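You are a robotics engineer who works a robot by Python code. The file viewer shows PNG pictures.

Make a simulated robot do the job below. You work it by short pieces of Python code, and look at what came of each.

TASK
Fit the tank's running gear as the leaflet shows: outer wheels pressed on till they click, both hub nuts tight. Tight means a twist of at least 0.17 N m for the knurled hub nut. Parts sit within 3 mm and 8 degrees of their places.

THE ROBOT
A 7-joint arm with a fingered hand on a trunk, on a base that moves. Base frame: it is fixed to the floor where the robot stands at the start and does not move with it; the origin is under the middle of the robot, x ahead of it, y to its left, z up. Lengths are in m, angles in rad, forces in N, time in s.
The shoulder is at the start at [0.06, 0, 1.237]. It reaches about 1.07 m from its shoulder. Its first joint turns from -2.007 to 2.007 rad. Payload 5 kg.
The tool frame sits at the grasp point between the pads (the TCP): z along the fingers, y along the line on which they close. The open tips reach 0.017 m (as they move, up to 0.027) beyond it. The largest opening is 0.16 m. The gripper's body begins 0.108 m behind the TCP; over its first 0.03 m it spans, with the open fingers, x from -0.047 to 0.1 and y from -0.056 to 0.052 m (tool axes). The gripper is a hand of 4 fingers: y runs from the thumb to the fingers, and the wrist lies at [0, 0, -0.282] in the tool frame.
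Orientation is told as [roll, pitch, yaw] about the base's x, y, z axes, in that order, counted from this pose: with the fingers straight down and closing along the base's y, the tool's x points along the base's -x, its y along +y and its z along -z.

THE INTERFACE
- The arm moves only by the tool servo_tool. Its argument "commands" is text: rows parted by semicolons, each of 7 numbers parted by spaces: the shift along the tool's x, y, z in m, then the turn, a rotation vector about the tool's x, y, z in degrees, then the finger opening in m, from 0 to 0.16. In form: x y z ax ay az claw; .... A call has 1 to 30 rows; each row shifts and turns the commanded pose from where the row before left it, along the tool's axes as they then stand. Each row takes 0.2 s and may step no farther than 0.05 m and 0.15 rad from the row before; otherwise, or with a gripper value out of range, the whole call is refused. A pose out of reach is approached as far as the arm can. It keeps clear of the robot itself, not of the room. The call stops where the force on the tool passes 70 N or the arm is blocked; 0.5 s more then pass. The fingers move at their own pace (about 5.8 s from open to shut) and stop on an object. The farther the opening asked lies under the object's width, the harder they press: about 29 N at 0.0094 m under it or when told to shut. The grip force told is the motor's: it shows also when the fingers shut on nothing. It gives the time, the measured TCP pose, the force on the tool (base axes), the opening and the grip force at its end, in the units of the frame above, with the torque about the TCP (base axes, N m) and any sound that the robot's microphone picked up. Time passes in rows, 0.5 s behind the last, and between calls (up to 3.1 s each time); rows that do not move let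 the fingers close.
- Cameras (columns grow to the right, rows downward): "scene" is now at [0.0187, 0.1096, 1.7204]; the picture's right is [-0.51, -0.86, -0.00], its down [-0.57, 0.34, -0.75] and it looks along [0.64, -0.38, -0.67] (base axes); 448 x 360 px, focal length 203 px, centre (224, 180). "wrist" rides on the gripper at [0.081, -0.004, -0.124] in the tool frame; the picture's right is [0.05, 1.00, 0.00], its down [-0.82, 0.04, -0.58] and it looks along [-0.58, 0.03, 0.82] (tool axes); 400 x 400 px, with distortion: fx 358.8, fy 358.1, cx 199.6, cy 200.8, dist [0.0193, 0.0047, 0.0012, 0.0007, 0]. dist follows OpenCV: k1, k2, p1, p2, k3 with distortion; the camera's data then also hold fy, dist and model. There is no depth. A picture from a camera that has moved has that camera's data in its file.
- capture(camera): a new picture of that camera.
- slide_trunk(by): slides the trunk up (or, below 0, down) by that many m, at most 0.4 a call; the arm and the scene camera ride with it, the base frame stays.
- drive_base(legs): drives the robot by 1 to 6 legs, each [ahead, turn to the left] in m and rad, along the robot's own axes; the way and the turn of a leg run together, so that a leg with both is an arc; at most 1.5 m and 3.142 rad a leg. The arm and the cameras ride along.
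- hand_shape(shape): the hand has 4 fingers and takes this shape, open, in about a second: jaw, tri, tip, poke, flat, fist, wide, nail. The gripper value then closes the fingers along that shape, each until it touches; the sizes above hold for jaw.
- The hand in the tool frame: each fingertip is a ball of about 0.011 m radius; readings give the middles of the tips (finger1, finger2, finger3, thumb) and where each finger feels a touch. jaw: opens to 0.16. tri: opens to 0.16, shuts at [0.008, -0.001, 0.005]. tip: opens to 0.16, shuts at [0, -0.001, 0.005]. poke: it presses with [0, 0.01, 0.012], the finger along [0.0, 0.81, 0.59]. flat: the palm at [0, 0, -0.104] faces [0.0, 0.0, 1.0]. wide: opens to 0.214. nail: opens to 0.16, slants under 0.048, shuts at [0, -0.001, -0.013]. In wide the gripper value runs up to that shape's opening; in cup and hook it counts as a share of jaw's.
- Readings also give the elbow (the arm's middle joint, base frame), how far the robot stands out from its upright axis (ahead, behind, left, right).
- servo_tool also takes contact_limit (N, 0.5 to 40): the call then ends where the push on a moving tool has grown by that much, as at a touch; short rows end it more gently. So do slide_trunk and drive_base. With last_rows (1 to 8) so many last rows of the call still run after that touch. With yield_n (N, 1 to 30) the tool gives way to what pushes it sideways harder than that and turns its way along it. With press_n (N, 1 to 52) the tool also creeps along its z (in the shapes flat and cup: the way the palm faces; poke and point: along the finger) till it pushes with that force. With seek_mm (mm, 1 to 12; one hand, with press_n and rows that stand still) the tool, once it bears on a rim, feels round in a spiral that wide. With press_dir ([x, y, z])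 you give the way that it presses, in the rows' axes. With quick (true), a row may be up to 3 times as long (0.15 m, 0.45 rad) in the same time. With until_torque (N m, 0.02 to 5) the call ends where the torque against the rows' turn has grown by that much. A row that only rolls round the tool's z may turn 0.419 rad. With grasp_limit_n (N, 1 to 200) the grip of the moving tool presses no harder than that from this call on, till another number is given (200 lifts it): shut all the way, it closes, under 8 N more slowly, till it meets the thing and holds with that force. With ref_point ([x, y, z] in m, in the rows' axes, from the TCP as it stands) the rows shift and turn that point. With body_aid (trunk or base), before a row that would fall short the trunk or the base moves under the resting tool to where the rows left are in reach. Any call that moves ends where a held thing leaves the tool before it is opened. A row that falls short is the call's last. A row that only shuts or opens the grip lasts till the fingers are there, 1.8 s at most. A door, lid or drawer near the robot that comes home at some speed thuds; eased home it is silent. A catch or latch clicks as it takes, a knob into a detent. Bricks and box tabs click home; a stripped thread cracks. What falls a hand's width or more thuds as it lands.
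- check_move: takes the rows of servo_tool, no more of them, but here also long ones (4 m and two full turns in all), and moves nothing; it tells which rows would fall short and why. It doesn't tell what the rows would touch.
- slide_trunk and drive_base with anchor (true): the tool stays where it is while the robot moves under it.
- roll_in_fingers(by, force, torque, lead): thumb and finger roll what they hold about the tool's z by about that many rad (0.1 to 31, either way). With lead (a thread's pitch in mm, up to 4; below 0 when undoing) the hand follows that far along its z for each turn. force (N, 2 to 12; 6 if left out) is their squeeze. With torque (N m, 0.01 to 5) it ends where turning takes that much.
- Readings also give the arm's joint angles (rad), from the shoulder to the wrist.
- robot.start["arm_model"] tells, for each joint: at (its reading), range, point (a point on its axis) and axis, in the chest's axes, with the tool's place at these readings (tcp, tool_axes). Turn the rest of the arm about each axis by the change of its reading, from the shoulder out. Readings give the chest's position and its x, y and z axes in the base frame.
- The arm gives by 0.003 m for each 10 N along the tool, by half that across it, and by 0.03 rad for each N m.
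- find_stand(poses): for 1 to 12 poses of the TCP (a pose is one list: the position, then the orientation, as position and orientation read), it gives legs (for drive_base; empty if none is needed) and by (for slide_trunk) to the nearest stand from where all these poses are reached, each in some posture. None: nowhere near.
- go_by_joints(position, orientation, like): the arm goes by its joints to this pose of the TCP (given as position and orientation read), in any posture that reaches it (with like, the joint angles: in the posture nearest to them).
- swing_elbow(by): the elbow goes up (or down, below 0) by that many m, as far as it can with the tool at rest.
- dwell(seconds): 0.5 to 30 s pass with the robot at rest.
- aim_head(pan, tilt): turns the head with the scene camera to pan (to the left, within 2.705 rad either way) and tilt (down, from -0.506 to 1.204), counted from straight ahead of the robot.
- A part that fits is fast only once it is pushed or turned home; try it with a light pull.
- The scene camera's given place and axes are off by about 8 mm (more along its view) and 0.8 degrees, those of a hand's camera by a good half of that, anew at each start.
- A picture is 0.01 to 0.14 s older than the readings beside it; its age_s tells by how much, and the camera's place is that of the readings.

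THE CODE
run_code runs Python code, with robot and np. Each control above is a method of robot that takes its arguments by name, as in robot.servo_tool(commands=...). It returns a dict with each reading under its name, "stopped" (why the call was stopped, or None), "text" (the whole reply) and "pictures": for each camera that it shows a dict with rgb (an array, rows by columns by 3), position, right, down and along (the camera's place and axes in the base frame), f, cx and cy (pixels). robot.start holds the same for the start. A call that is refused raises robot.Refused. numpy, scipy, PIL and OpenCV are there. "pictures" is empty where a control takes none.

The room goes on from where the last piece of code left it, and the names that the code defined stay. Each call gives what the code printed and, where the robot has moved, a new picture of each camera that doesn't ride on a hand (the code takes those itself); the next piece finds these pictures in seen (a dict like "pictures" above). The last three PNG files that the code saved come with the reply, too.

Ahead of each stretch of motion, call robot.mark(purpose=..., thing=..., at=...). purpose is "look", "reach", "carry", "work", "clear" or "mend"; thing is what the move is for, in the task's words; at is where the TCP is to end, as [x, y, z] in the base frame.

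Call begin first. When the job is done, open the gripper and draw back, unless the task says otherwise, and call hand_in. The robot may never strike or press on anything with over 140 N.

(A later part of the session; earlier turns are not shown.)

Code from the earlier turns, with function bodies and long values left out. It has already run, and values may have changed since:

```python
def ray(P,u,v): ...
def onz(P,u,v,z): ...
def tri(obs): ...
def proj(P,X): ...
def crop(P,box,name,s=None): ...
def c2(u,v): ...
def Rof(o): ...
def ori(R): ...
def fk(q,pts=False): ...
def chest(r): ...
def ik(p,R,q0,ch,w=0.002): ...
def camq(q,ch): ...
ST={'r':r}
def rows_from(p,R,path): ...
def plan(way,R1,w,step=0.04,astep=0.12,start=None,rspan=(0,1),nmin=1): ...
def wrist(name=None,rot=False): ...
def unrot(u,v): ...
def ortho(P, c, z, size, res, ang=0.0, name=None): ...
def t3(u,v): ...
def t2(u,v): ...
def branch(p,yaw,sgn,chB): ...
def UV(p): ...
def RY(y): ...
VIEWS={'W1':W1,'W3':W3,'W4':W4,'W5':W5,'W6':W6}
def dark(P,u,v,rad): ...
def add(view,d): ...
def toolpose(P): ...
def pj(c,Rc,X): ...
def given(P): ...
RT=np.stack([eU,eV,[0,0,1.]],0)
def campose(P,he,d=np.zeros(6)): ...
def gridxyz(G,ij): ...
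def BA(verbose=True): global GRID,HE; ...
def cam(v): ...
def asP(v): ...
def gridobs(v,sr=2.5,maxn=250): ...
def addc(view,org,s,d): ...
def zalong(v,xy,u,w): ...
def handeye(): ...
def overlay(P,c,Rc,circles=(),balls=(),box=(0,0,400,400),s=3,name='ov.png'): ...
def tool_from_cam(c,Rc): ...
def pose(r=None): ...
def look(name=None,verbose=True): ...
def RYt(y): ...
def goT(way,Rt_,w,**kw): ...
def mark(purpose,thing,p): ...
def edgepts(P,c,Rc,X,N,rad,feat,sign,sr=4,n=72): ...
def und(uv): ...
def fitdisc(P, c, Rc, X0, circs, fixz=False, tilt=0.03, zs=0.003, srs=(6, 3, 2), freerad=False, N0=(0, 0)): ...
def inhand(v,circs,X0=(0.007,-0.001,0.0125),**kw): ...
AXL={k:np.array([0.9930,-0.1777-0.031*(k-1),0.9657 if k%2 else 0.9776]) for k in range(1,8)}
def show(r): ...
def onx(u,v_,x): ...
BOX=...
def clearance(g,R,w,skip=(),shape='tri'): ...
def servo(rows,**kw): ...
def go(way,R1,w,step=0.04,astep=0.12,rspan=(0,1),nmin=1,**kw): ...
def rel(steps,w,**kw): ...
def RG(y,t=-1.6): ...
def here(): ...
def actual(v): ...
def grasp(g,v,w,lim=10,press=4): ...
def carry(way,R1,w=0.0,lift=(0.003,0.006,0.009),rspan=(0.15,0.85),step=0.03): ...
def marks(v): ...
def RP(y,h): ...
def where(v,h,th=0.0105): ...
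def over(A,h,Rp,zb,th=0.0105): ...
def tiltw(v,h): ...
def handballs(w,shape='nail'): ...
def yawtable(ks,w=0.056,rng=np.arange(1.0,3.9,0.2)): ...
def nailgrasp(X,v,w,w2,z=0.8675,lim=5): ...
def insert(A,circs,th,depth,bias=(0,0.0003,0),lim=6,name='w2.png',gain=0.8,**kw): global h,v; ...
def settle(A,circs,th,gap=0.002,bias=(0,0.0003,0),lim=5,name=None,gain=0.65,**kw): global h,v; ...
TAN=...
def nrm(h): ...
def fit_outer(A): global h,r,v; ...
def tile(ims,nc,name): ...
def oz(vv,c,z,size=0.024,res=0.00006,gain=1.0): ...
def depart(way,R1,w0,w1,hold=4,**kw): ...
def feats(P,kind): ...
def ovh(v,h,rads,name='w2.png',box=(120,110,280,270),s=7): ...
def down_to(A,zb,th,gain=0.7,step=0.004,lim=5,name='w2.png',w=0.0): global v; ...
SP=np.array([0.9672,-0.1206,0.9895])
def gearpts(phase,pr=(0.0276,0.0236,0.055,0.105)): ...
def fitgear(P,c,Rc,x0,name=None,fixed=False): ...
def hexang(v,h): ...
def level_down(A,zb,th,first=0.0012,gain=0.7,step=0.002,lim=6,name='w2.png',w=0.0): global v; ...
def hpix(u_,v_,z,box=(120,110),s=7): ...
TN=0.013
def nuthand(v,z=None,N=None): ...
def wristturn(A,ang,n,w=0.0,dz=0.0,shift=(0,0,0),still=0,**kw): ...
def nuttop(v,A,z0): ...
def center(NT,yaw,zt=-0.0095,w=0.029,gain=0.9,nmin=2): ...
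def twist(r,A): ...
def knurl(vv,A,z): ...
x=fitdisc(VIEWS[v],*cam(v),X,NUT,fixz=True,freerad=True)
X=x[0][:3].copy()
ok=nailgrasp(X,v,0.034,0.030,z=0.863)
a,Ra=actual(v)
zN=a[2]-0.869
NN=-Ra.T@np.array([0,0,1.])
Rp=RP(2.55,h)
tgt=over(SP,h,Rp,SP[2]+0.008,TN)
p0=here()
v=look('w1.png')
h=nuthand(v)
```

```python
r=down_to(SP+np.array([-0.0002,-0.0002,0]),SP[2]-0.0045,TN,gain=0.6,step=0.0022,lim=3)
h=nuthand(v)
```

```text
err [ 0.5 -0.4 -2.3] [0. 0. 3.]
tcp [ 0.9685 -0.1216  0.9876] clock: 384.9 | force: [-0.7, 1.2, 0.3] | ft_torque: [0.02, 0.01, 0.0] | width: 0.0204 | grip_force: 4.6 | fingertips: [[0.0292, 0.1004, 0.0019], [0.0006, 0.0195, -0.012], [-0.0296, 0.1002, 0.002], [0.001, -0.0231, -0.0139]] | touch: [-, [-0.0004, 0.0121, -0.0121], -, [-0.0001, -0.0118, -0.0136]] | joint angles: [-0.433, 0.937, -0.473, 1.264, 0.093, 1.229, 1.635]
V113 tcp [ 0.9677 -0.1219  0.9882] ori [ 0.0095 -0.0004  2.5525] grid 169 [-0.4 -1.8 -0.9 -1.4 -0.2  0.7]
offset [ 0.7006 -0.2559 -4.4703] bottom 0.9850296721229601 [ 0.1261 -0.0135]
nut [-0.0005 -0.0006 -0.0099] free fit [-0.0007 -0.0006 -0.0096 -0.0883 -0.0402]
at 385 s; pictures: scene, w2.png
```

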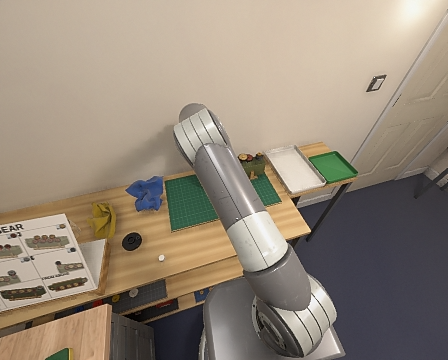

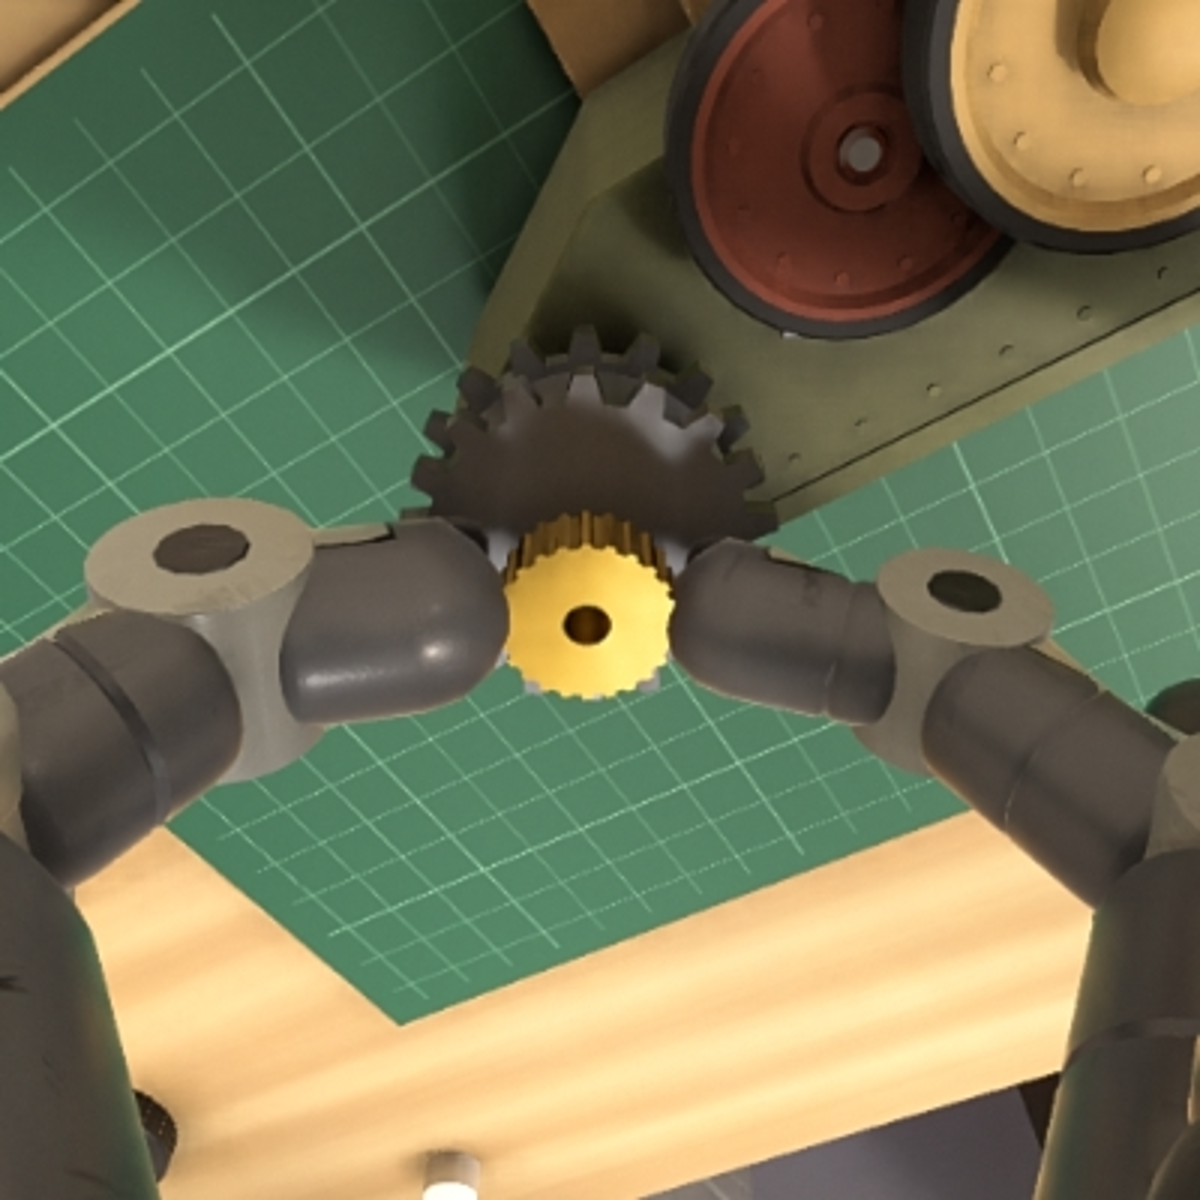

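```python
mark('work','hub nut on the sprocket',(SP[0],SP[1],0.982))
r=wristturn(SP,1.3,10,still=3,shift=(-0.0005,0.0004,0),press_n=2)
v=look('w1.png');NT=nuttop(v,SP,0.9965);print(knurl(v,SP,NT[2]),twist(r,SP),r['joints allow a turn about the tool\'s z of'])
```

```text
err [ 1.9 -0.1  0. ] [ 5. -5. -1.]
tcp [ 0.9678 -0.1205  0.9852] clock: 388.0 | force: [1.6, -0.5, 0.8] | ft_torque: [0.02, -0.04, 0.02] | width: 0.02 | grip_force: 5.1 | fingertips: [[0.0292, 0.1004, 0.0019], [-0.0005, 0.0195, -0.0121], [-0.0296, 0.1002, 0.002], [0.001, -0.0231, -0.0139]] | touch: [-, [-0.0004, 0.0105, -0.0123], -, [0.0002, -0.0123, -0.0145]] | joint angles: [-0.59, 1.035, -0.78, 1.272, 0.367, 1.333, 2.738]
V114 tcp [ 0.9663 -0.1204  0.9849] ori [ 0.0093 -0.0054  1.2495] grid 115 [-0.3  0.   0.1 -0.3  0.1  0.6]
nut top [ 0.9674 -0.1207  0.996 ] in tool [-0.0002 -0.001  -0.0111]
(24, np.float64(8.9), np.float64(7.6)) 0.019867127135132997 [1.047, -6.283]
at 388 s; pictures: scene, w1.png
```

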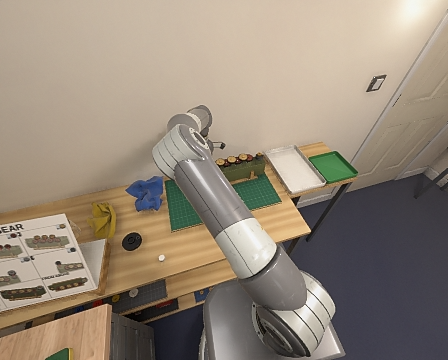

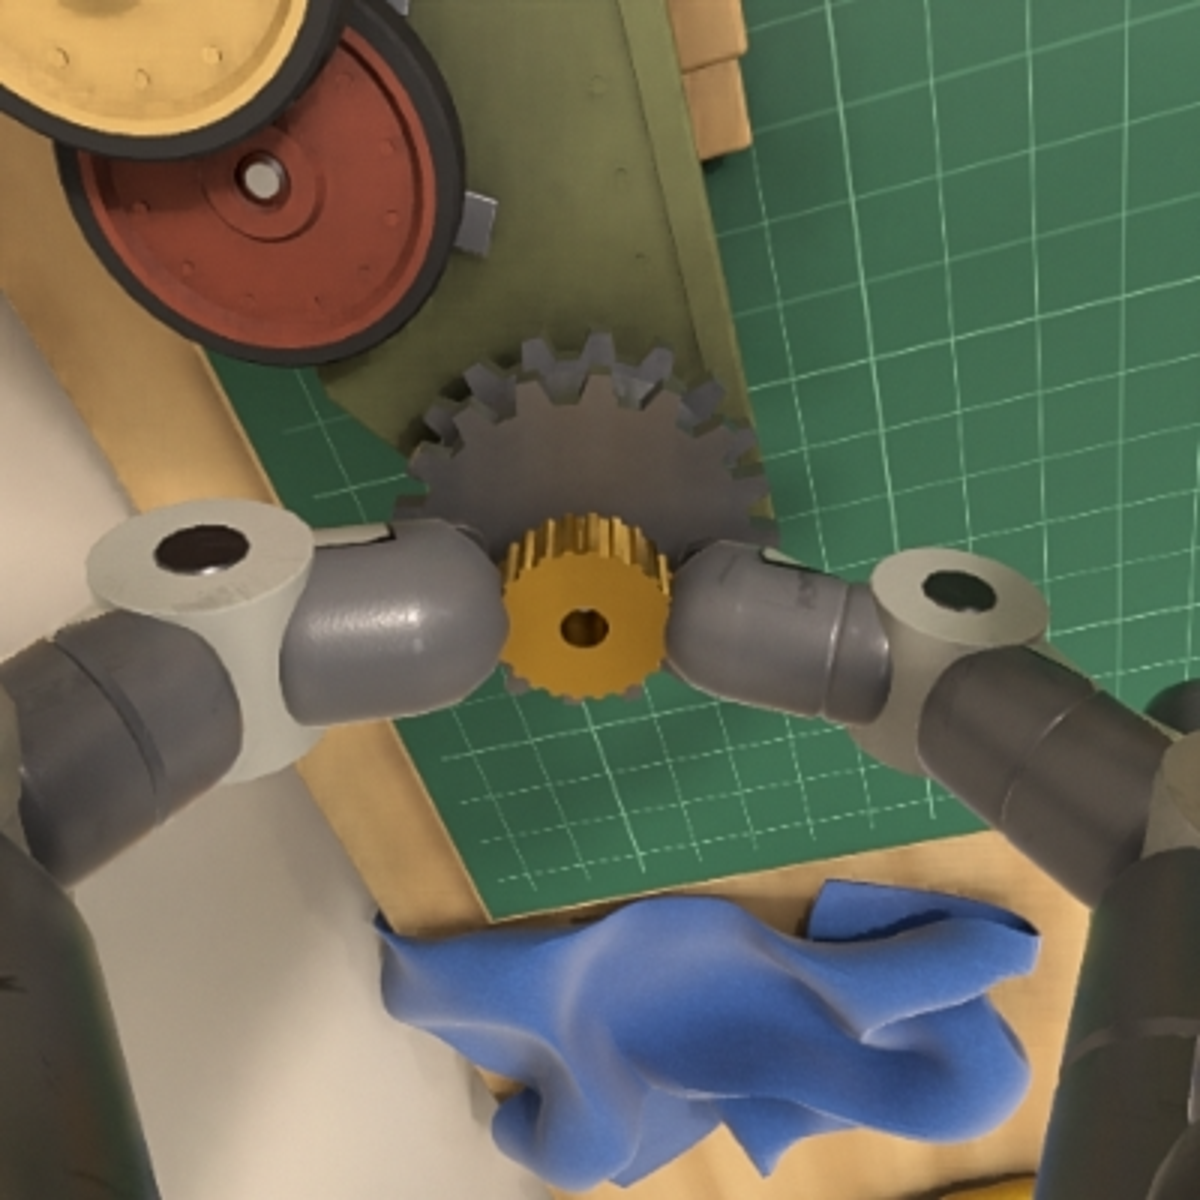

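```python
YAW=[1.25]
def wind(yaw1,zt,lift=0.0,w=0.029,per=0.4,corr=None):
    """open, wind the wrist back to yaw1, ending with the TCP on the stud's axis at height zt"""
    a,Ra=actual(v);p,R=ST['cmd']
    o=np.array([SP[0],SP[1],zt])-a;o[:2]*=0.7
    p1=p+RT.T@o if corr is None else RT.T@np.array([corr[0],corr[1],corr[2]+zt])
    y0=YAW[0];rows=['0 0 0 0 0 0 %.4f'%w]
    Ra_=RT.T@RYt(y0+0.13);Rb=RT.T@RYt(yaw1-0.13);Rc_=RT.T@RYt(yaw1)
    rows+=rows_from(p,R,[(p1+[0,0,lift],Ra_,w)])
    d=yaw1-y0-0.26;n=int(np.ceil(d/per))
    rows+=['0 0 0 0 0 %.4f %.4f'%(-np.degrees(d/n),w)]*n
    rows+=rows_from(p1+[0,0,lift],Rb,[(p1,Rc_,w)])
    return rows
rows=wind(7.1,0.986,lift=0.006,w=0.031)
print(rows);print(robot.check_move(commands=';'.join(rows))['text'])
```

```text
['0 0 0 0 0 0 0.0310', '-0.00008 -0.00056 -0.00712 0.481 0.069 -7.537 0.0310', '0 0 0 0 0 -22.8774 0.0310', '0 0 0 0 0 -22.8774 0.0310', '0 0 0 0 0 -22.8774 0.0310', '0 0 0 0 0 -22.8774 0.0310', '0 0 0 0 0 -22.8774 0.0310', '0 0 0 0 0 -22.8774 0.0310', '0 0 0 0 0 -22.8774 0.0310', '0 0 0 0 0 -22.8774 0.0310', '0 0 0 0 0 -22.8774 0.0310', '0 0 0 0 0 -22.8774 0.0310', '0 0 0 0 0 -22.8774 0.0310', '0 0 0 0 0 -22.8774 0.0310', '0 0 0 0 0 -22.8774 0.0310', '0 0 0 0 0 -22.8774 0.0310', '0.00000 0.00000 0.00600 0.000 0.000 -7.448 0.0310']
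every row is in reach
fingertips at the last pose, as now bent (base frame): [[0.845, -0.238, 0.983], [0.917, -0.286, 0.997], [0.894, -0.203, 0.983], [0.941, -0.32, 0.999]]
at 388 s; pictures: scene
```

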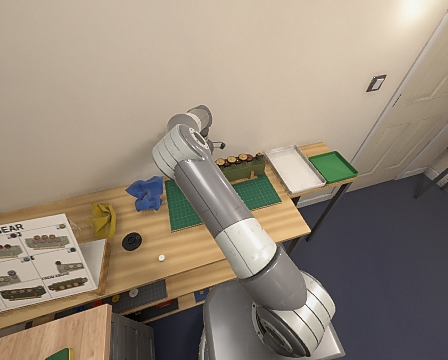

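```python
r=servo(rows);show(r);YAW[0]=7.1
v=look('w1.png');NT=nuttop(v,SP,0.996);print(knurl(v,SP,NT[2]),here())
```

```text
err [ 1.4  0.3 -0.2] [2. 4. 3.]
tcp [ 0.9681 -0.1202  0.9861] clock: 392.6 | force: [0.5, -0.1, 0.3] | ft_torque: [0.01, -0.01, 0.02] | width: 0.0311 | grip_force: 0.0 | fingertips: [[0.0289, 0.1249, -0.0148], [-0.0001, 0.0263, -0.0125], [-0.0295, 0.1253, -0.0148], [0.0003, -0.0281, -0.0142]] | joint angles: [0.122, 0.935, 0.473, 1.276, -0.771, 1.215, -2.412]
V115 tcp [ 0.9665 -0.1209  0.9852] ori [0.0062 0.0002 0.8207] grid 87 [-0.3 -0.2 -0.6 -1.9  0.8 -0.4]
nut top [ 0.9675 -0.1208  0.9963] in tool [-0.0007 -0.0006 -0.0111]
(24, np.float64(9.0), np.float64(8.9)) [ 0.967  -0.1205  0.9863]
at 393 s; pictures: scene, w1.png
```

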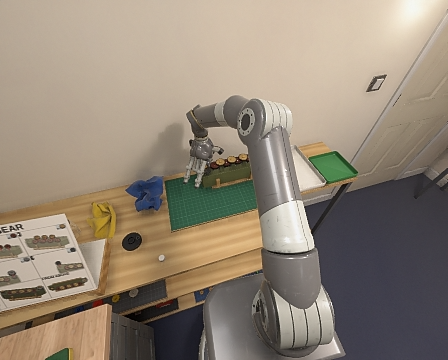

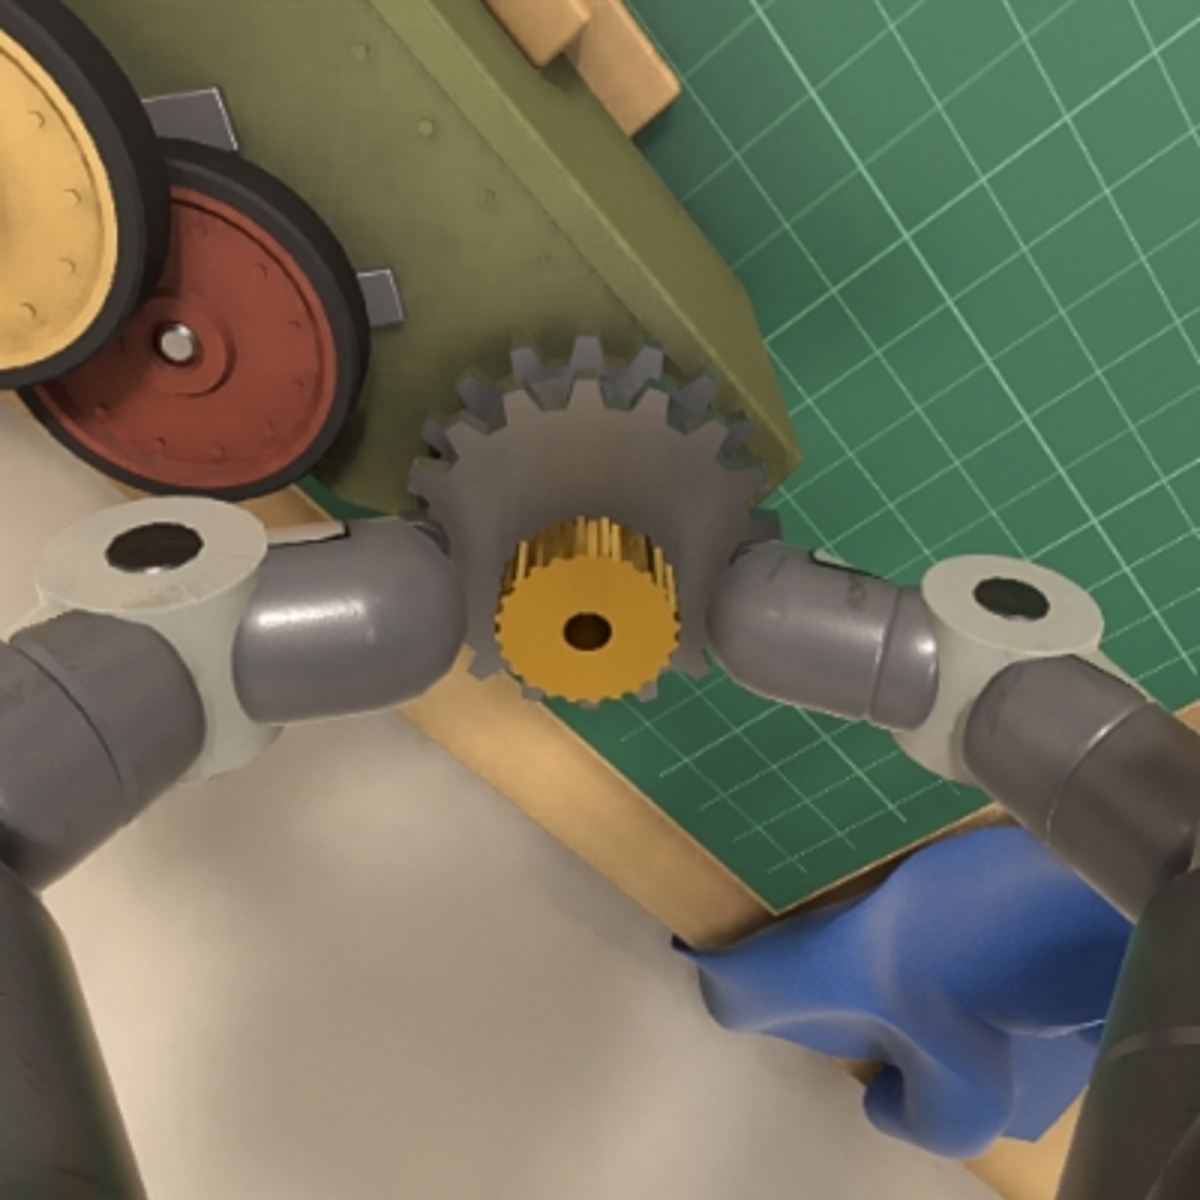

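```python
r=servo(['0 0 0 0 0 0 0.017'],grasp_limit_n=7);show(r)
```

```text
err [ 1.   1.6 -1.5] [ 2.  3. -3.]
tcp [ 0.968  -0.1189  0.9848] clock: 393.9 | force: [-0.6, 0.6, -1.0] | mean force: [-0.34, 0.35, 0.1] | ft_torque: [0.03, 0.0, -0.08] | width: 0.0202 | grip_force: 7.0 | fingertips: [[0.0296, 0.1138, -0.0067], [-0.0001, 0.0196, -0.0119], [-0.03, 0.1135, -0.006], [0.0, -0.0235, -0.0145]] | touch: [-, [0.0005, 0.0114, -0.0122], -, [-0.0023, -0.0132, -0.0148]] | joint angles: [0.12, 0.935, 0.471, 1.276, -0.771, 1.213, -2.405]
at 394 s; pictures: scene
```

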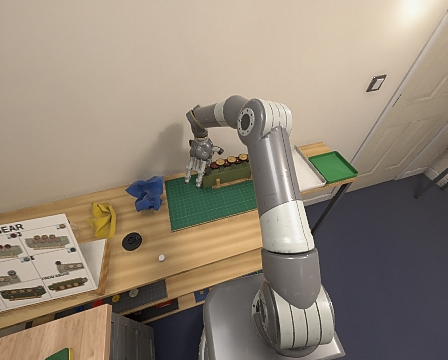

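```python
def stroke(yaw1=4.25,w=0.017,per=0.32,**kw):
    d=YAW[0]-yaw1;n=int(np.ceil(d/per))
    r=servo(['0 0 0 0 0 %.4f %.4f'%(np.degrees(d/n),w)]*n,**kw);show(r)
    y=ori(RT@ST['cmd'][1])[2];YAW[0]=(y-3.0)%(2*np.pi)+3.0;return r
r=stroke()
v=look('w1.png');NT=nuttop(v,SP,0.996);print(knurl(v,SP,NT[2]),twist(r,SP),here(),YAW)
```

```text
err [ 3.3 -0.3 -0.5] [-1. -3. -8.]
tcp [ 0.9704 -0.1206  0.9856] clock: 396.2 | force: [2.4, -0.5, 0.0] | ft_torque: [-0.02, -0.01, -0.01] | width: 0.0191 | grip_force: 6.7 | fingertips: [[0.0298, 0.0944, 0.0044], [-0.0001, 0.0196, -0.0119], [-0.0302, 0.0935, 0.0043], [0.0, -0.0235, -0.0145]] | touch: [-, [0.0014, 0.0112, -0.0121], -, [-0.0006, -0.0124, -0.0151]] | joint angles: [-0.215, 0.883, -0.096, 1.278, -0.223, 1.15, 0.164]
V116 tcp [ 0.9678 -0.1209  0.9853] ori [ 0.0038  0.0013 -2.0384] grid 220 [ 0.5 -1.3  0.7  0.9 -0.   2.8]
nut top [ 0.9671 -0.1205  0.9962] in tool [ 0.     -0.0008 -0.0109]
(24, np.float64(14.2), np.float64(6.4)) -0.00921688549545486 [ 0.9676 -0.1203  0.986 ] [np.float64(4.24880807222436)]
at 396 s; pictures: scene, w1.png
```

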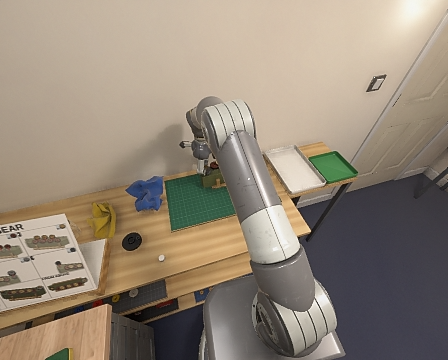

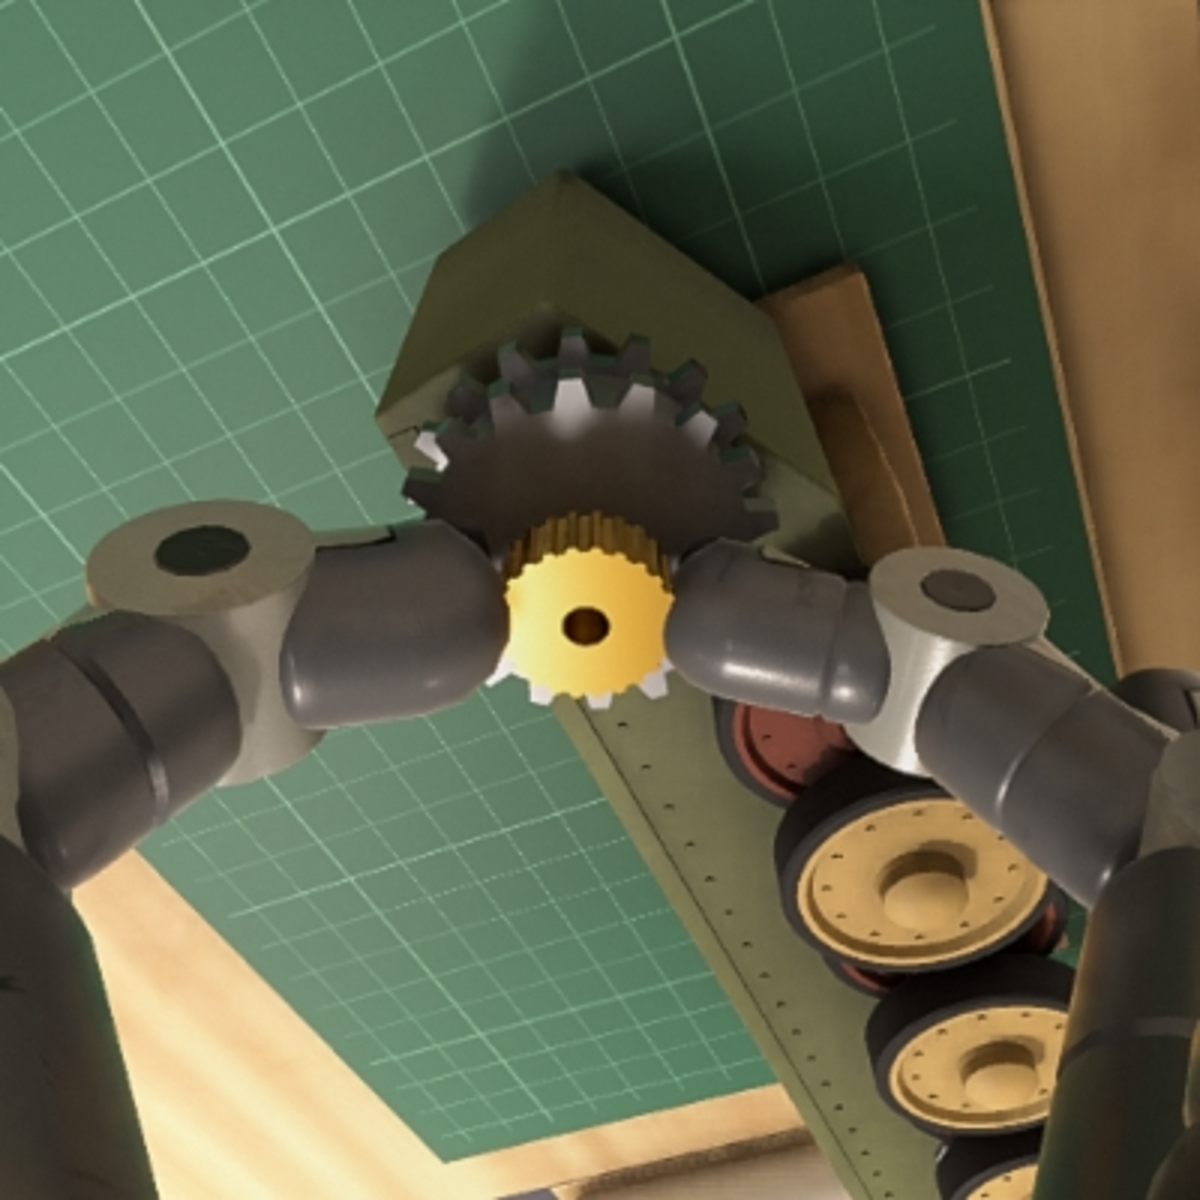

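```python
def back(zt,yaw1=7.1,w=0.029):
    global v,NT
    p,R=ST['cmd'];y0=YAW[0];d=yaw1-y0-0.12;n=int(np.ceil(d/0.4))
    rows=['0 0 0 0 0 0 %.4f'%w]+rows_from(p,R,[(RT.T@np.array([0.9668,-0.1205,zt]),RT.T@RYt(y0+0.12),w)])+['0 0 0 0 0 %.4f %.4f'%(-np.degrees(d/n),w)]*n
    r=servo(rows);YAW[0]=yaw1
    if r['stopped']:show(r);raise Exception('stopped')
    v=look();NT=nuttop(v,SP,NT[2]-0.0003);print(knurl(v,SP,NT[2]),r['force'])
def cycle(**kw):
    d=YAW[0]-4.27;n=int(np.ceil(d/kw.pop('per',0.32)));w=0.017
    r=servo(['0 0 0 0 0 0 %.4f'%w]+['0 0 0 0 0 %.4f %.4f'%(np.degrees(d/n),w)]*n,**kw);show(r)
    y=ori(RT@ST['cmd'][1])[2];YAW[0]=(y-3.0)%(2*np.pi)+3.0;return r
back(0.9862)
if NT[2]<0.9962:
    r=cycle();back(0.9857);r=cycle();back(0.9853)
v=look('w1.png')
```

```text
err [-0.3  0.2 -1.7] [-3. -2.  7.]
V117 tcp [ 0.9652 -0.1212  0.9858] ori [-0.0015  0.0001  0.826 ] grid 87 [-0.5 -0.1 -0.6 -1.1  0.8  1.4]
nut top [ 0.9674 -0.1208  0.9957] in tool [-0.0018 -0.0014 -0.01  ]
(24, np.float64(14.2), np.float64(9.1)) [-1.1, -0.2, -0.1]
   err [ 2.3  2.  -0.1] [-1.  2. -6.]
tcp [ 0.969  -0.1185  0.9858] clock: 402.1 | force: [3.8, 1.0, -0.3] | ft_torque: [-0.06, 0.03, 0.02] | width: 0.0193 | grip_force: 6.6 | fingertips: [[0.0301, 0.095, 0.0042], [-0.0008, 0.0198, -0.0127], [-0.0299, 0.0951, 0.0035], [0.0004, -0.0221, -0.0143]] | touch: [-, [-0.0009, 0.0123, -0.0121], -, [-0.0003, -0.0119, -0.0141]] | joint angles: [-0.201, 0.883, -0.073, 1.276, -0.25, 1.155, 0.155]
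   err [-0.3  0.3 -1.2] [ 4. -3.  7.]
V118 tcp [ 0.965  -0.1213  0.9849] ori [ 0.0021 -0.0042  0.8252] grid 89 [-0.1  0.7  0.4  0.9  0.4 -0.3]
nut top [ 0.9673 -0.1207  0.9952] in tool [-0.002  -0.0013 -0.0103]
(24, np.float64(5.5), np.float64(8.8)) [0.0, 0.0, -0.3]
   err [ 1.2  1.  -0.1] [ -4.   1. -11.]
tcp [ 0.968  -0.1194  0.9854] clock: 407.9 | force: [4.2, 1.9, 0.1] | ft_torque: [-0.07, 0.03, 0.06] | width: 0.019 | grip_force: 6.2 | fingertips: [[0.0303, 0.0966, 0.0036], [0.0003, 0.0205, -0.0118], [-0.0304, 0.0964, 0.0043], [0.0009, -0.0215, -0.0137]] | touch: [-, [-0.0013, 0.0118, -0.0121], -, [0.0012, -0.0123, -0.0142]] | joint angles: [-0.208, 0.883, -0.086, 1.278, -0.236, 1.155, 0.152]
   err [0.1 0.1 0.4] [ 4. -3.  6.]
V119 tcp [ 0.9654 -0.1214  0.9853] ori [ 0.0032 -0.0056  0.8243] grid 88 [-0.1  0.6  0.4  0.9  0.3  0.3]
nut top [ 0.9673 -0.1207  0.9947] in tool [-0.0019 -0.0008 -0.0094]
(24, np.float64(8.5), np.float64(8.1)) [0.0, 0.7, -0.3]
V120 tcp [ 0.9654 -0.1214  0.9853] ori [ 0.0032 -0.0056  0.8243] grid 89 [-0.1  0.6  0.4  0.9  0.3  0.3]
at 411 s; pictures: scene, w1.png
```

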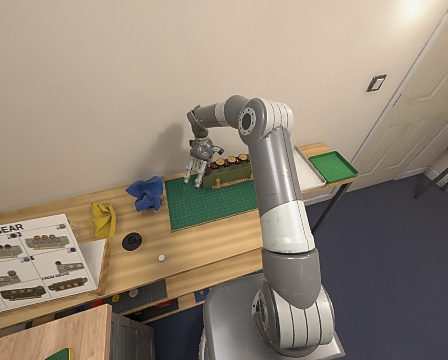

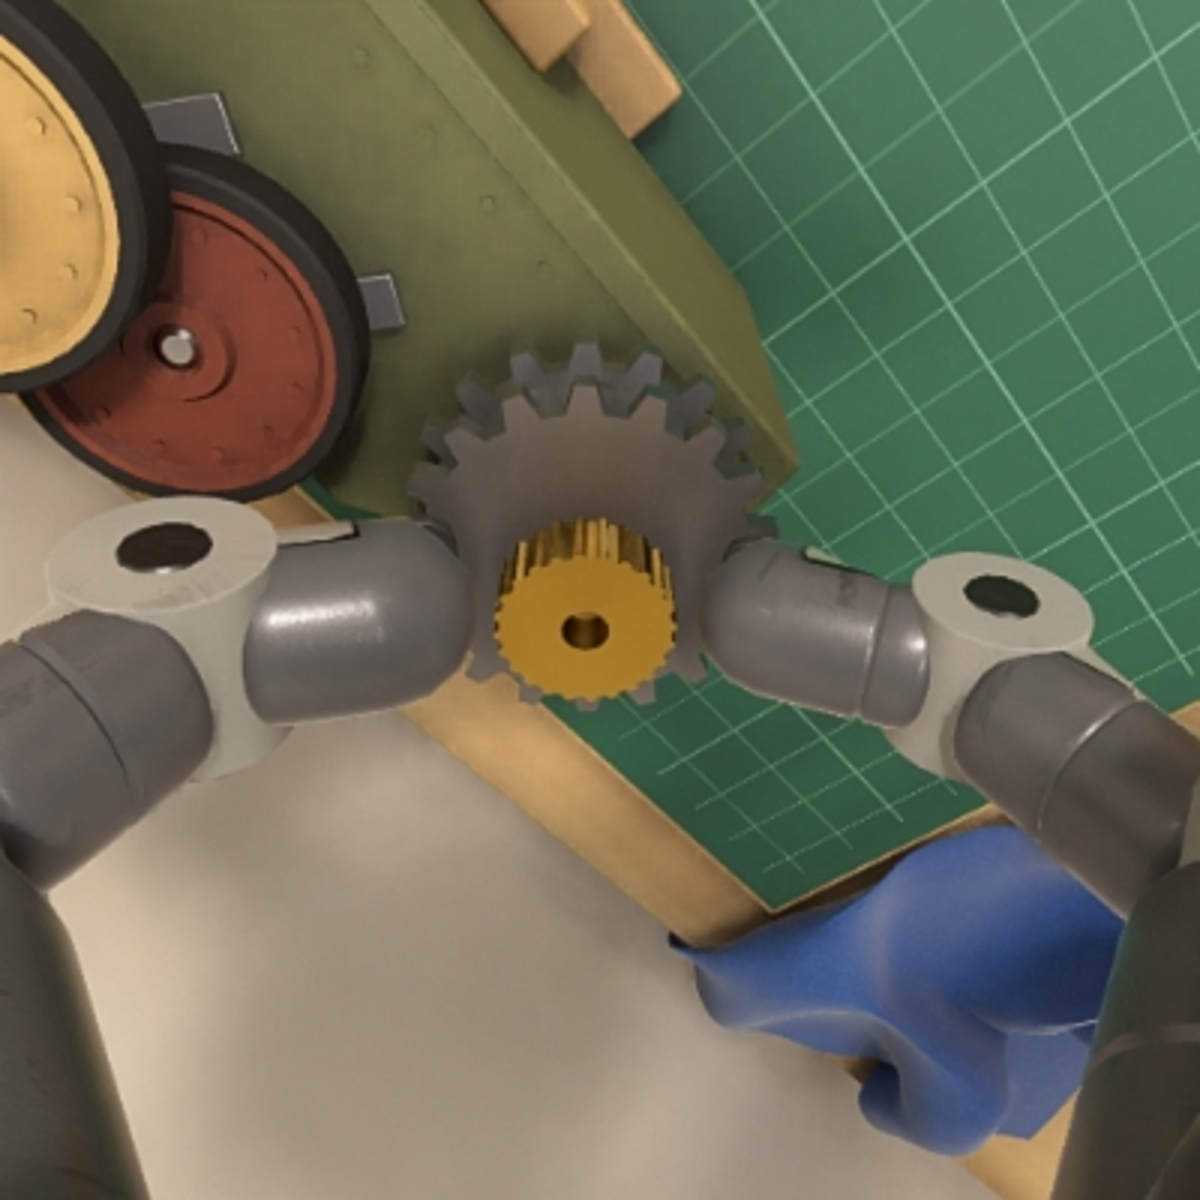

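```python
CX=np.array([0.9683,-0.1198])
def back(zt,yaw1=7.1,w=0.029):
    global v,NT
    p,R=ST['cmd'];y0=YAW[0];d=yaw1-y0-0.12;n=int(np.ceil(d/0.4))
    rows=['0 0 0 0 0 0 %.4f'%w]+rows_from(p,R,[(RT.T@np.r_[CX,zt],RT.T@RYt(y0+0.12),w)])+['0 0 0 0 0 %.4f %.4f'%(-np.degrees(d/n),w)]*n
    r=servo(rows);YAW[0]=yaw1
    if r['stopped']:show(r);raise Exception('stopped')
    v=look();NT=nuttop(v,SP,NT[2]-0.0003);print(knurl(v,SP,NT[2]),r['force'],r.get('touch'))
def cycle(pre=[],w=0.017,per=0.32,**kw):
    d=YAW[0]-4.27;n=int(np.ceil(d/per))
    r=servo(pre+['0 0 0 0 0 0 %.4f'%w]+['0 0 0 0 0 %.4f %.4f'%(np.degrees(d/n),w)]*n,**kw);show(r)
    y=ori(RT@ST['cmd'][1])[2];YAW[0]=(y-3.0)%(2*np.pi)+3.0;return r
pre=rows_from(*ST['cmd'],[(RT.T@np.r_[CX,0.985],RT.T@RYt(7.1),0.017)])
for i,zt in enumerate((0.9847,0.9843,0.9838)):
    z0=NT[2];r=cycle(pre if i==0 else []);back(zt)
    if z0-NT[2]<0.0002:break
v=look('w1.png')
```

```text
err [ 0.5 -0.8 -0.5] [-4.  1. -1.]
tcp [ 0.9688 -0.1206  0.9845] clock: 413.7 | force: [2.3, 0.5, -0.5] | ft_torque: [-0.03, 0.0, 0.03] | width: 0.0189 | grip_force: 6.5 | fingertips: [[0.0301, 0.0953, 0.0044], [-0.0002, 0.0202, -0.0117], [-0.0291, 0.0945, 0.0042], [0.0001, -0.0231, -0.0146]] | touch: [-, [-0.0009, 0.0119, -0.0121], -, [0.0021, -0.0123, -0.0145]] | joint angles: [-0.213, 0.887, -0.093, 1.274, -0.232, 1.155, 0.141]
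   err [-1.4  0.5 -0.4] [2. 1. 6.]
V121 tcp [ 0.966  -0.1205  0.984 ] ori [0.0035 0.     0.8244] grid 87 [ 0.  -0.2  0.5 -0.  -0.3  0.2]
nut top [ 0.9674 -0.1208  0.9941] in tool [-0.0008 -0.0012 -0.0101]
(24, np.float64(12.4), np.float64(8.1)) [0.3, 0.2, 0.3] None
   err [ 2.8 -0.6  0.3] [-3.  2. -6.]
tcp [ 0.9709 -0.1203  0.9849] clock: 419.6 | force: [3.9, 0.3, -0.4] | ft_torque: [-0.01, 0.0, -0.01] | width: 0.0184 | grip_force: 4.8 | fingertips: [[0.0302, 0.099, 0.002], [-0.0001, 0.0193, -0.0116], [-0.0302, 0.0977, 0.0026], [0.0004, -0.0238, -0.0135]] | touch: [-, [0.0, 0.0109, -0.0119], -, [-0.0001, -0.0125, -0.0142]] | joint angles: [-0.216, 0.888, -0.099, 1.272, -0.225, 1.155, 0.141]
   err [ 0.3  0.1 -0.6] [ 4. -2.  5.]
V122 tcp [ 0.9663 -0.1204  0.9838] ori [ 0.001  -0.0024  0.8247] grid 86 [ 0.4  0.3  0.5  0.9 -0.5 -0.8]
nut top [ 0.9673 -0.1207  0.9941] in tool [-0.0005 -0.0009 -0.0103]
(24, np.float64(4.7), np.float64(7.2)) [-0.3, 0.6, -0.6] None
V123 tcp [ 0.9663 -0.1204  0.9838] ori [ 0.001  -0.0024  0.8247] grid 86 [ 0.4  0.3  0.5  0.9 -0.5 -0.8]
at 423 s; pictures: scene, w1.png
```

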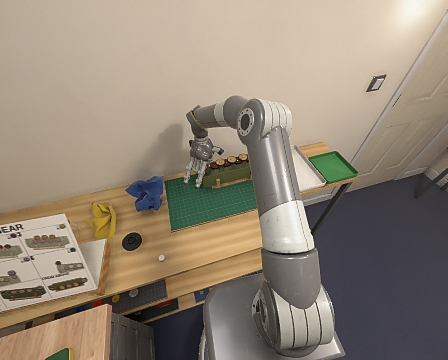

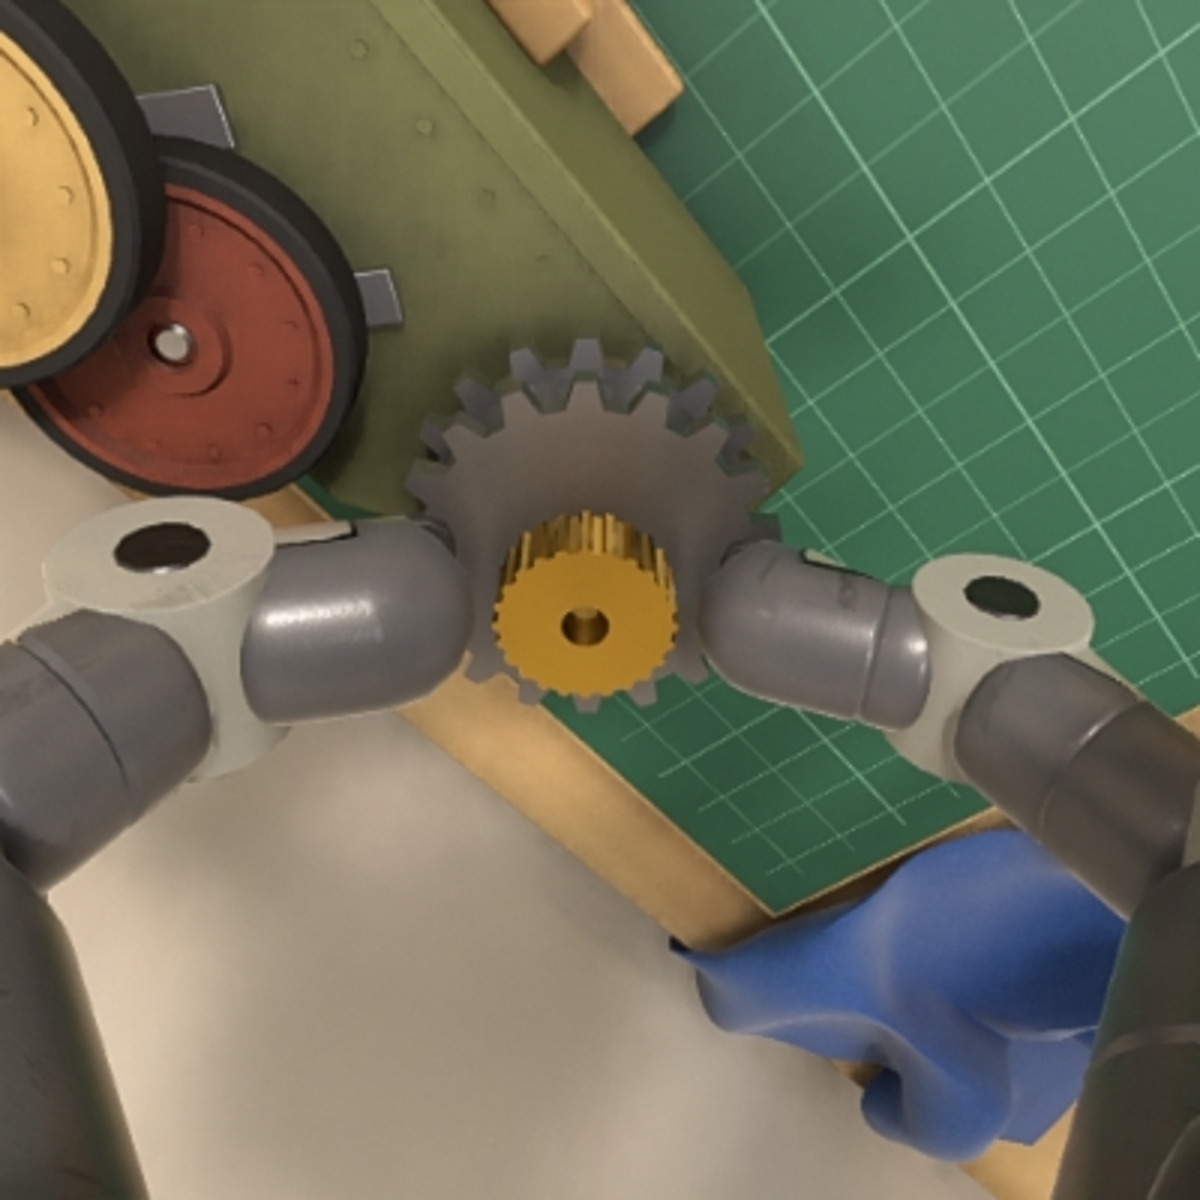

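```python
for zt in (0.9838,0.9834):
    r=cycle(w=0.0,per=0.28,until_torque=0.08,grasp_limit_n=14)
    if r['stopped']:break
    back(zt)
v=look('w1.png');print(YAW)
```

```text
err [-0.1 -1.   0.1] [  3.  -0. -12.]
tcp [ 0.9682 -0.1208  0.9843] clock: 426.1 | force: [4.4, -2.5, 0.1] | ft_torque: [0.02, -0.02, 0.01] | width: 0.0178 | grip_force: 14.2 | fingertips: [[0.03, 0.1009, 0.0034], [0.0004, 0.019, -0.0128], [-0.0301, 0.1077, -0.0008], [-0.0001, -0.021, -0.0139]] | touch: [-, [0.001, 0.0122, -0.0122], -, [-0.001, -0.0129, -0.0143]] | joint angles: [-0.201, 0.881, -0.075, 1.281, -0.239, 1.147, 0.157]
   err [-2.  -1.   0.2] [3. 2. 7.]
V124 tcp [ 0.9656 -0.1204  0.9833] ori [ 0.0036 -0.0018  0.8239] grid 87 [ 0.4  0.1  0.5  0.6 -0.6 -0.6]
nut top [ 0.9672 -0.1206  0.9936] in tool [-0.001  -0.0013 -0.0104]
(24, np.float64(13.1), np.float64(7.2)) [0.2, 0.4, 0.5] None
   err [-0.4 -0.3 -0.1] [-1. -1. -7.]
tcp [ 0.9676 -0.1202  0.9837] clock: 433.6 | force: [2.4, 0.1, -0.2] | ft_torque: [0.0, 0.0, 0.03] | width: 0.0177 | grip_force: 13.8 | fingertips: [[0.0301, 0.1022, 0.0022], [0.0, 0.0189, -0.0111], [-0.0299, 0.099, 0.0035], [0.0006, -0.0238, -0.0138]] | touch: [-, [-0.0013, 0.0108, -0.0126], -, [0.0006, -0.0129, -0.0142]] | joint angles: [-0.208, 0.887, -0.086, 1.276, -0.234, 1.152, 0.148]
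   err [-0.9  0.2  0.2] [ 4. -1.  4.]
V125 tcp [ 0.9667 -0.1206  0.9832] ori [ 0.0019 -0.0018  0.822 ] grid 85 [ 0.2 -0.4  0.2 -0.1 -0.7  0.9]
nut top [ 0.9672 -0.1206  0.9933] in tool [-0.0004 -0.0003 -0.01  ]
(24, np.float64(13.4), np.float64(7.7)) [0.0, 0.7, 1.2] [None, [0.0035, 0.0182, -0.0009], None, None]
V126 tcp [ 0.9667 -0.1206  0.9832] ori [ 0.0019 -0.0018  0.822 ] grid 86 [ 0.2 -0.4  0.2 -0.1 -0.7  0.9]
[7.1]
at 437 s; pictures: scene, w1.png
```

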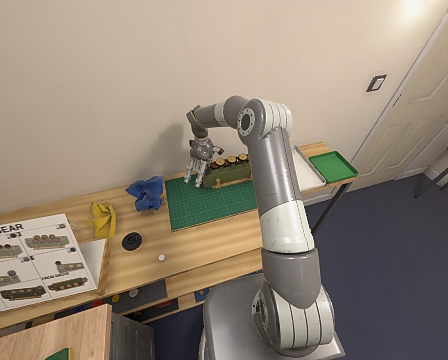

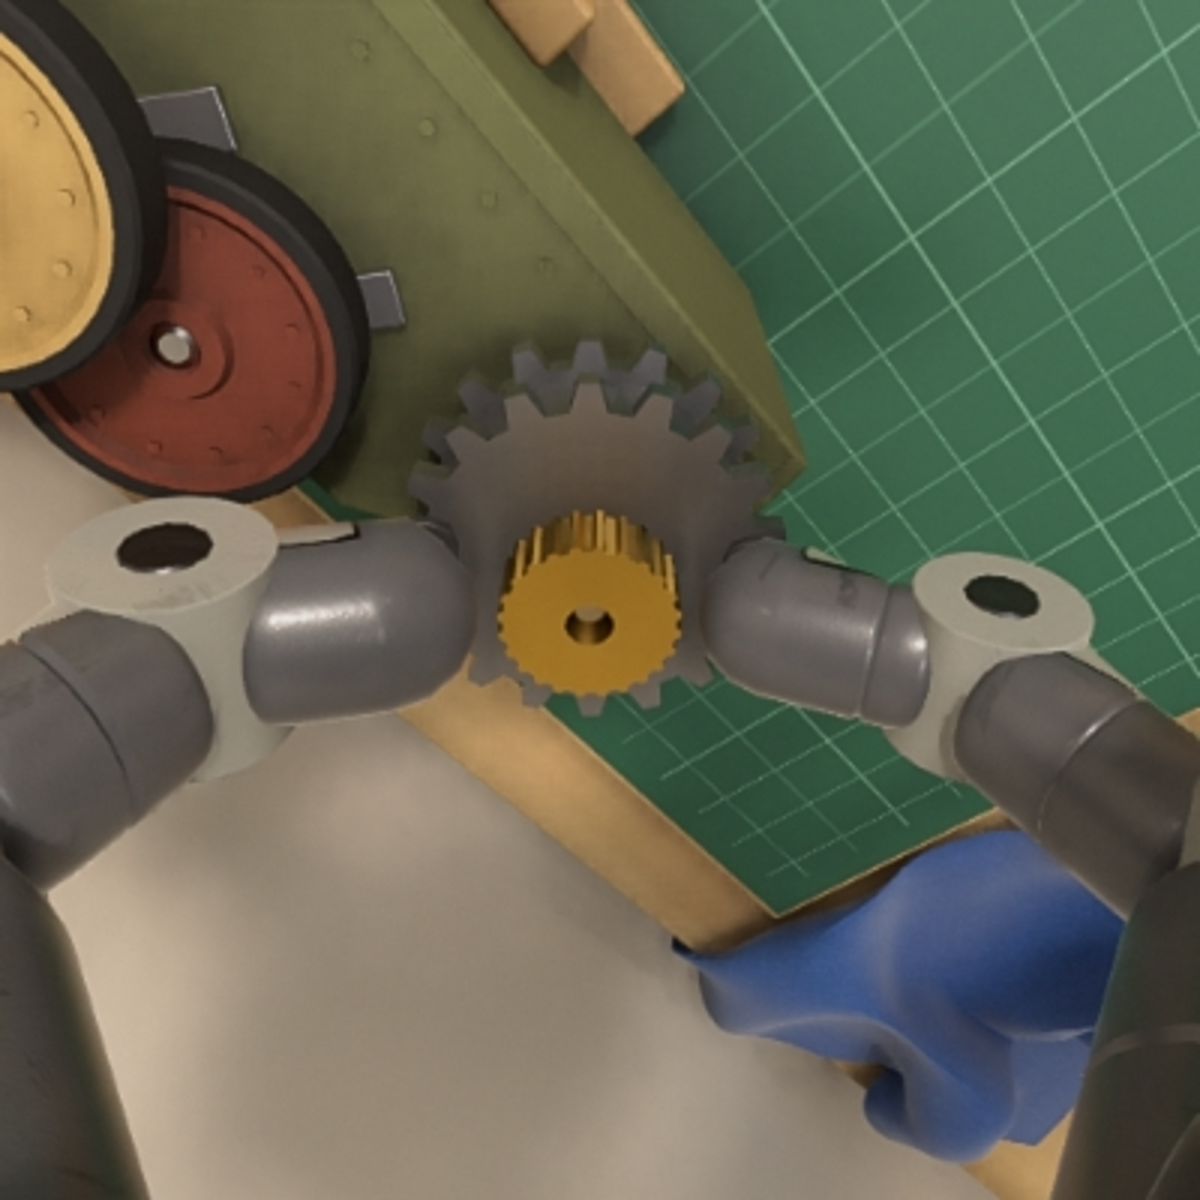

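```python
pre=rows_from(*ST['cmd'],[(RT.T@np.r_[CX,0.984],RT.T@RYt(7.1),0.0)])
r=cycle(pre,w=0.0,per=0.11,until_torque=0.08,grasp_limit_n=200)
v=look('w1.png');NT=nuttop(v,SP,NT[2]);print(YAW,knurl(v,SP,NT[2]),twist(r,SP))
```

```text
err [-0.6  0.  -0.8] [ 1.  0. -7.]
tcp [ 0.9677 -0.1198  0.9832] clock: 442.8 | force: [1.4, -4.2, -0.8] | ft_torque: [0.0, -0.02, 0.01] | width: 0.0161 | grip_force: 28.5 | fingertips: [[0.0305, 0.0985, 0.0044], [-0.0004, 0.0176, -0.0124], [-0.0298, 0.1024, 0.0018], [0.0006, -0.0213, -0.0138]] | touch: [-, [-0.0004, 0.0105, -0.0119], -, [0.0001, -0.0118, -0.0139]] | joint angles: [-0.199, 0.885, -0.072, 1.276, -0.246, 1.152, 0.155]
V127 tcp [ 0.9678 -0.121   0.9829] ori [-0.0012  0.0006 -2.0182] grid 218 [-0.1 -0.4  0.6  0.5  0.   1.1]
nut top [ 0.9672 -0.1206  0.993 ] in tool [ 0.0001 -0.0007 -0.0102]
[np.float64(4.26898021842486)] (24, np.float64(4.6), np.float64(7.9)) 0.008699658003402817
at 443 s; pictures: scene, w1.png
```

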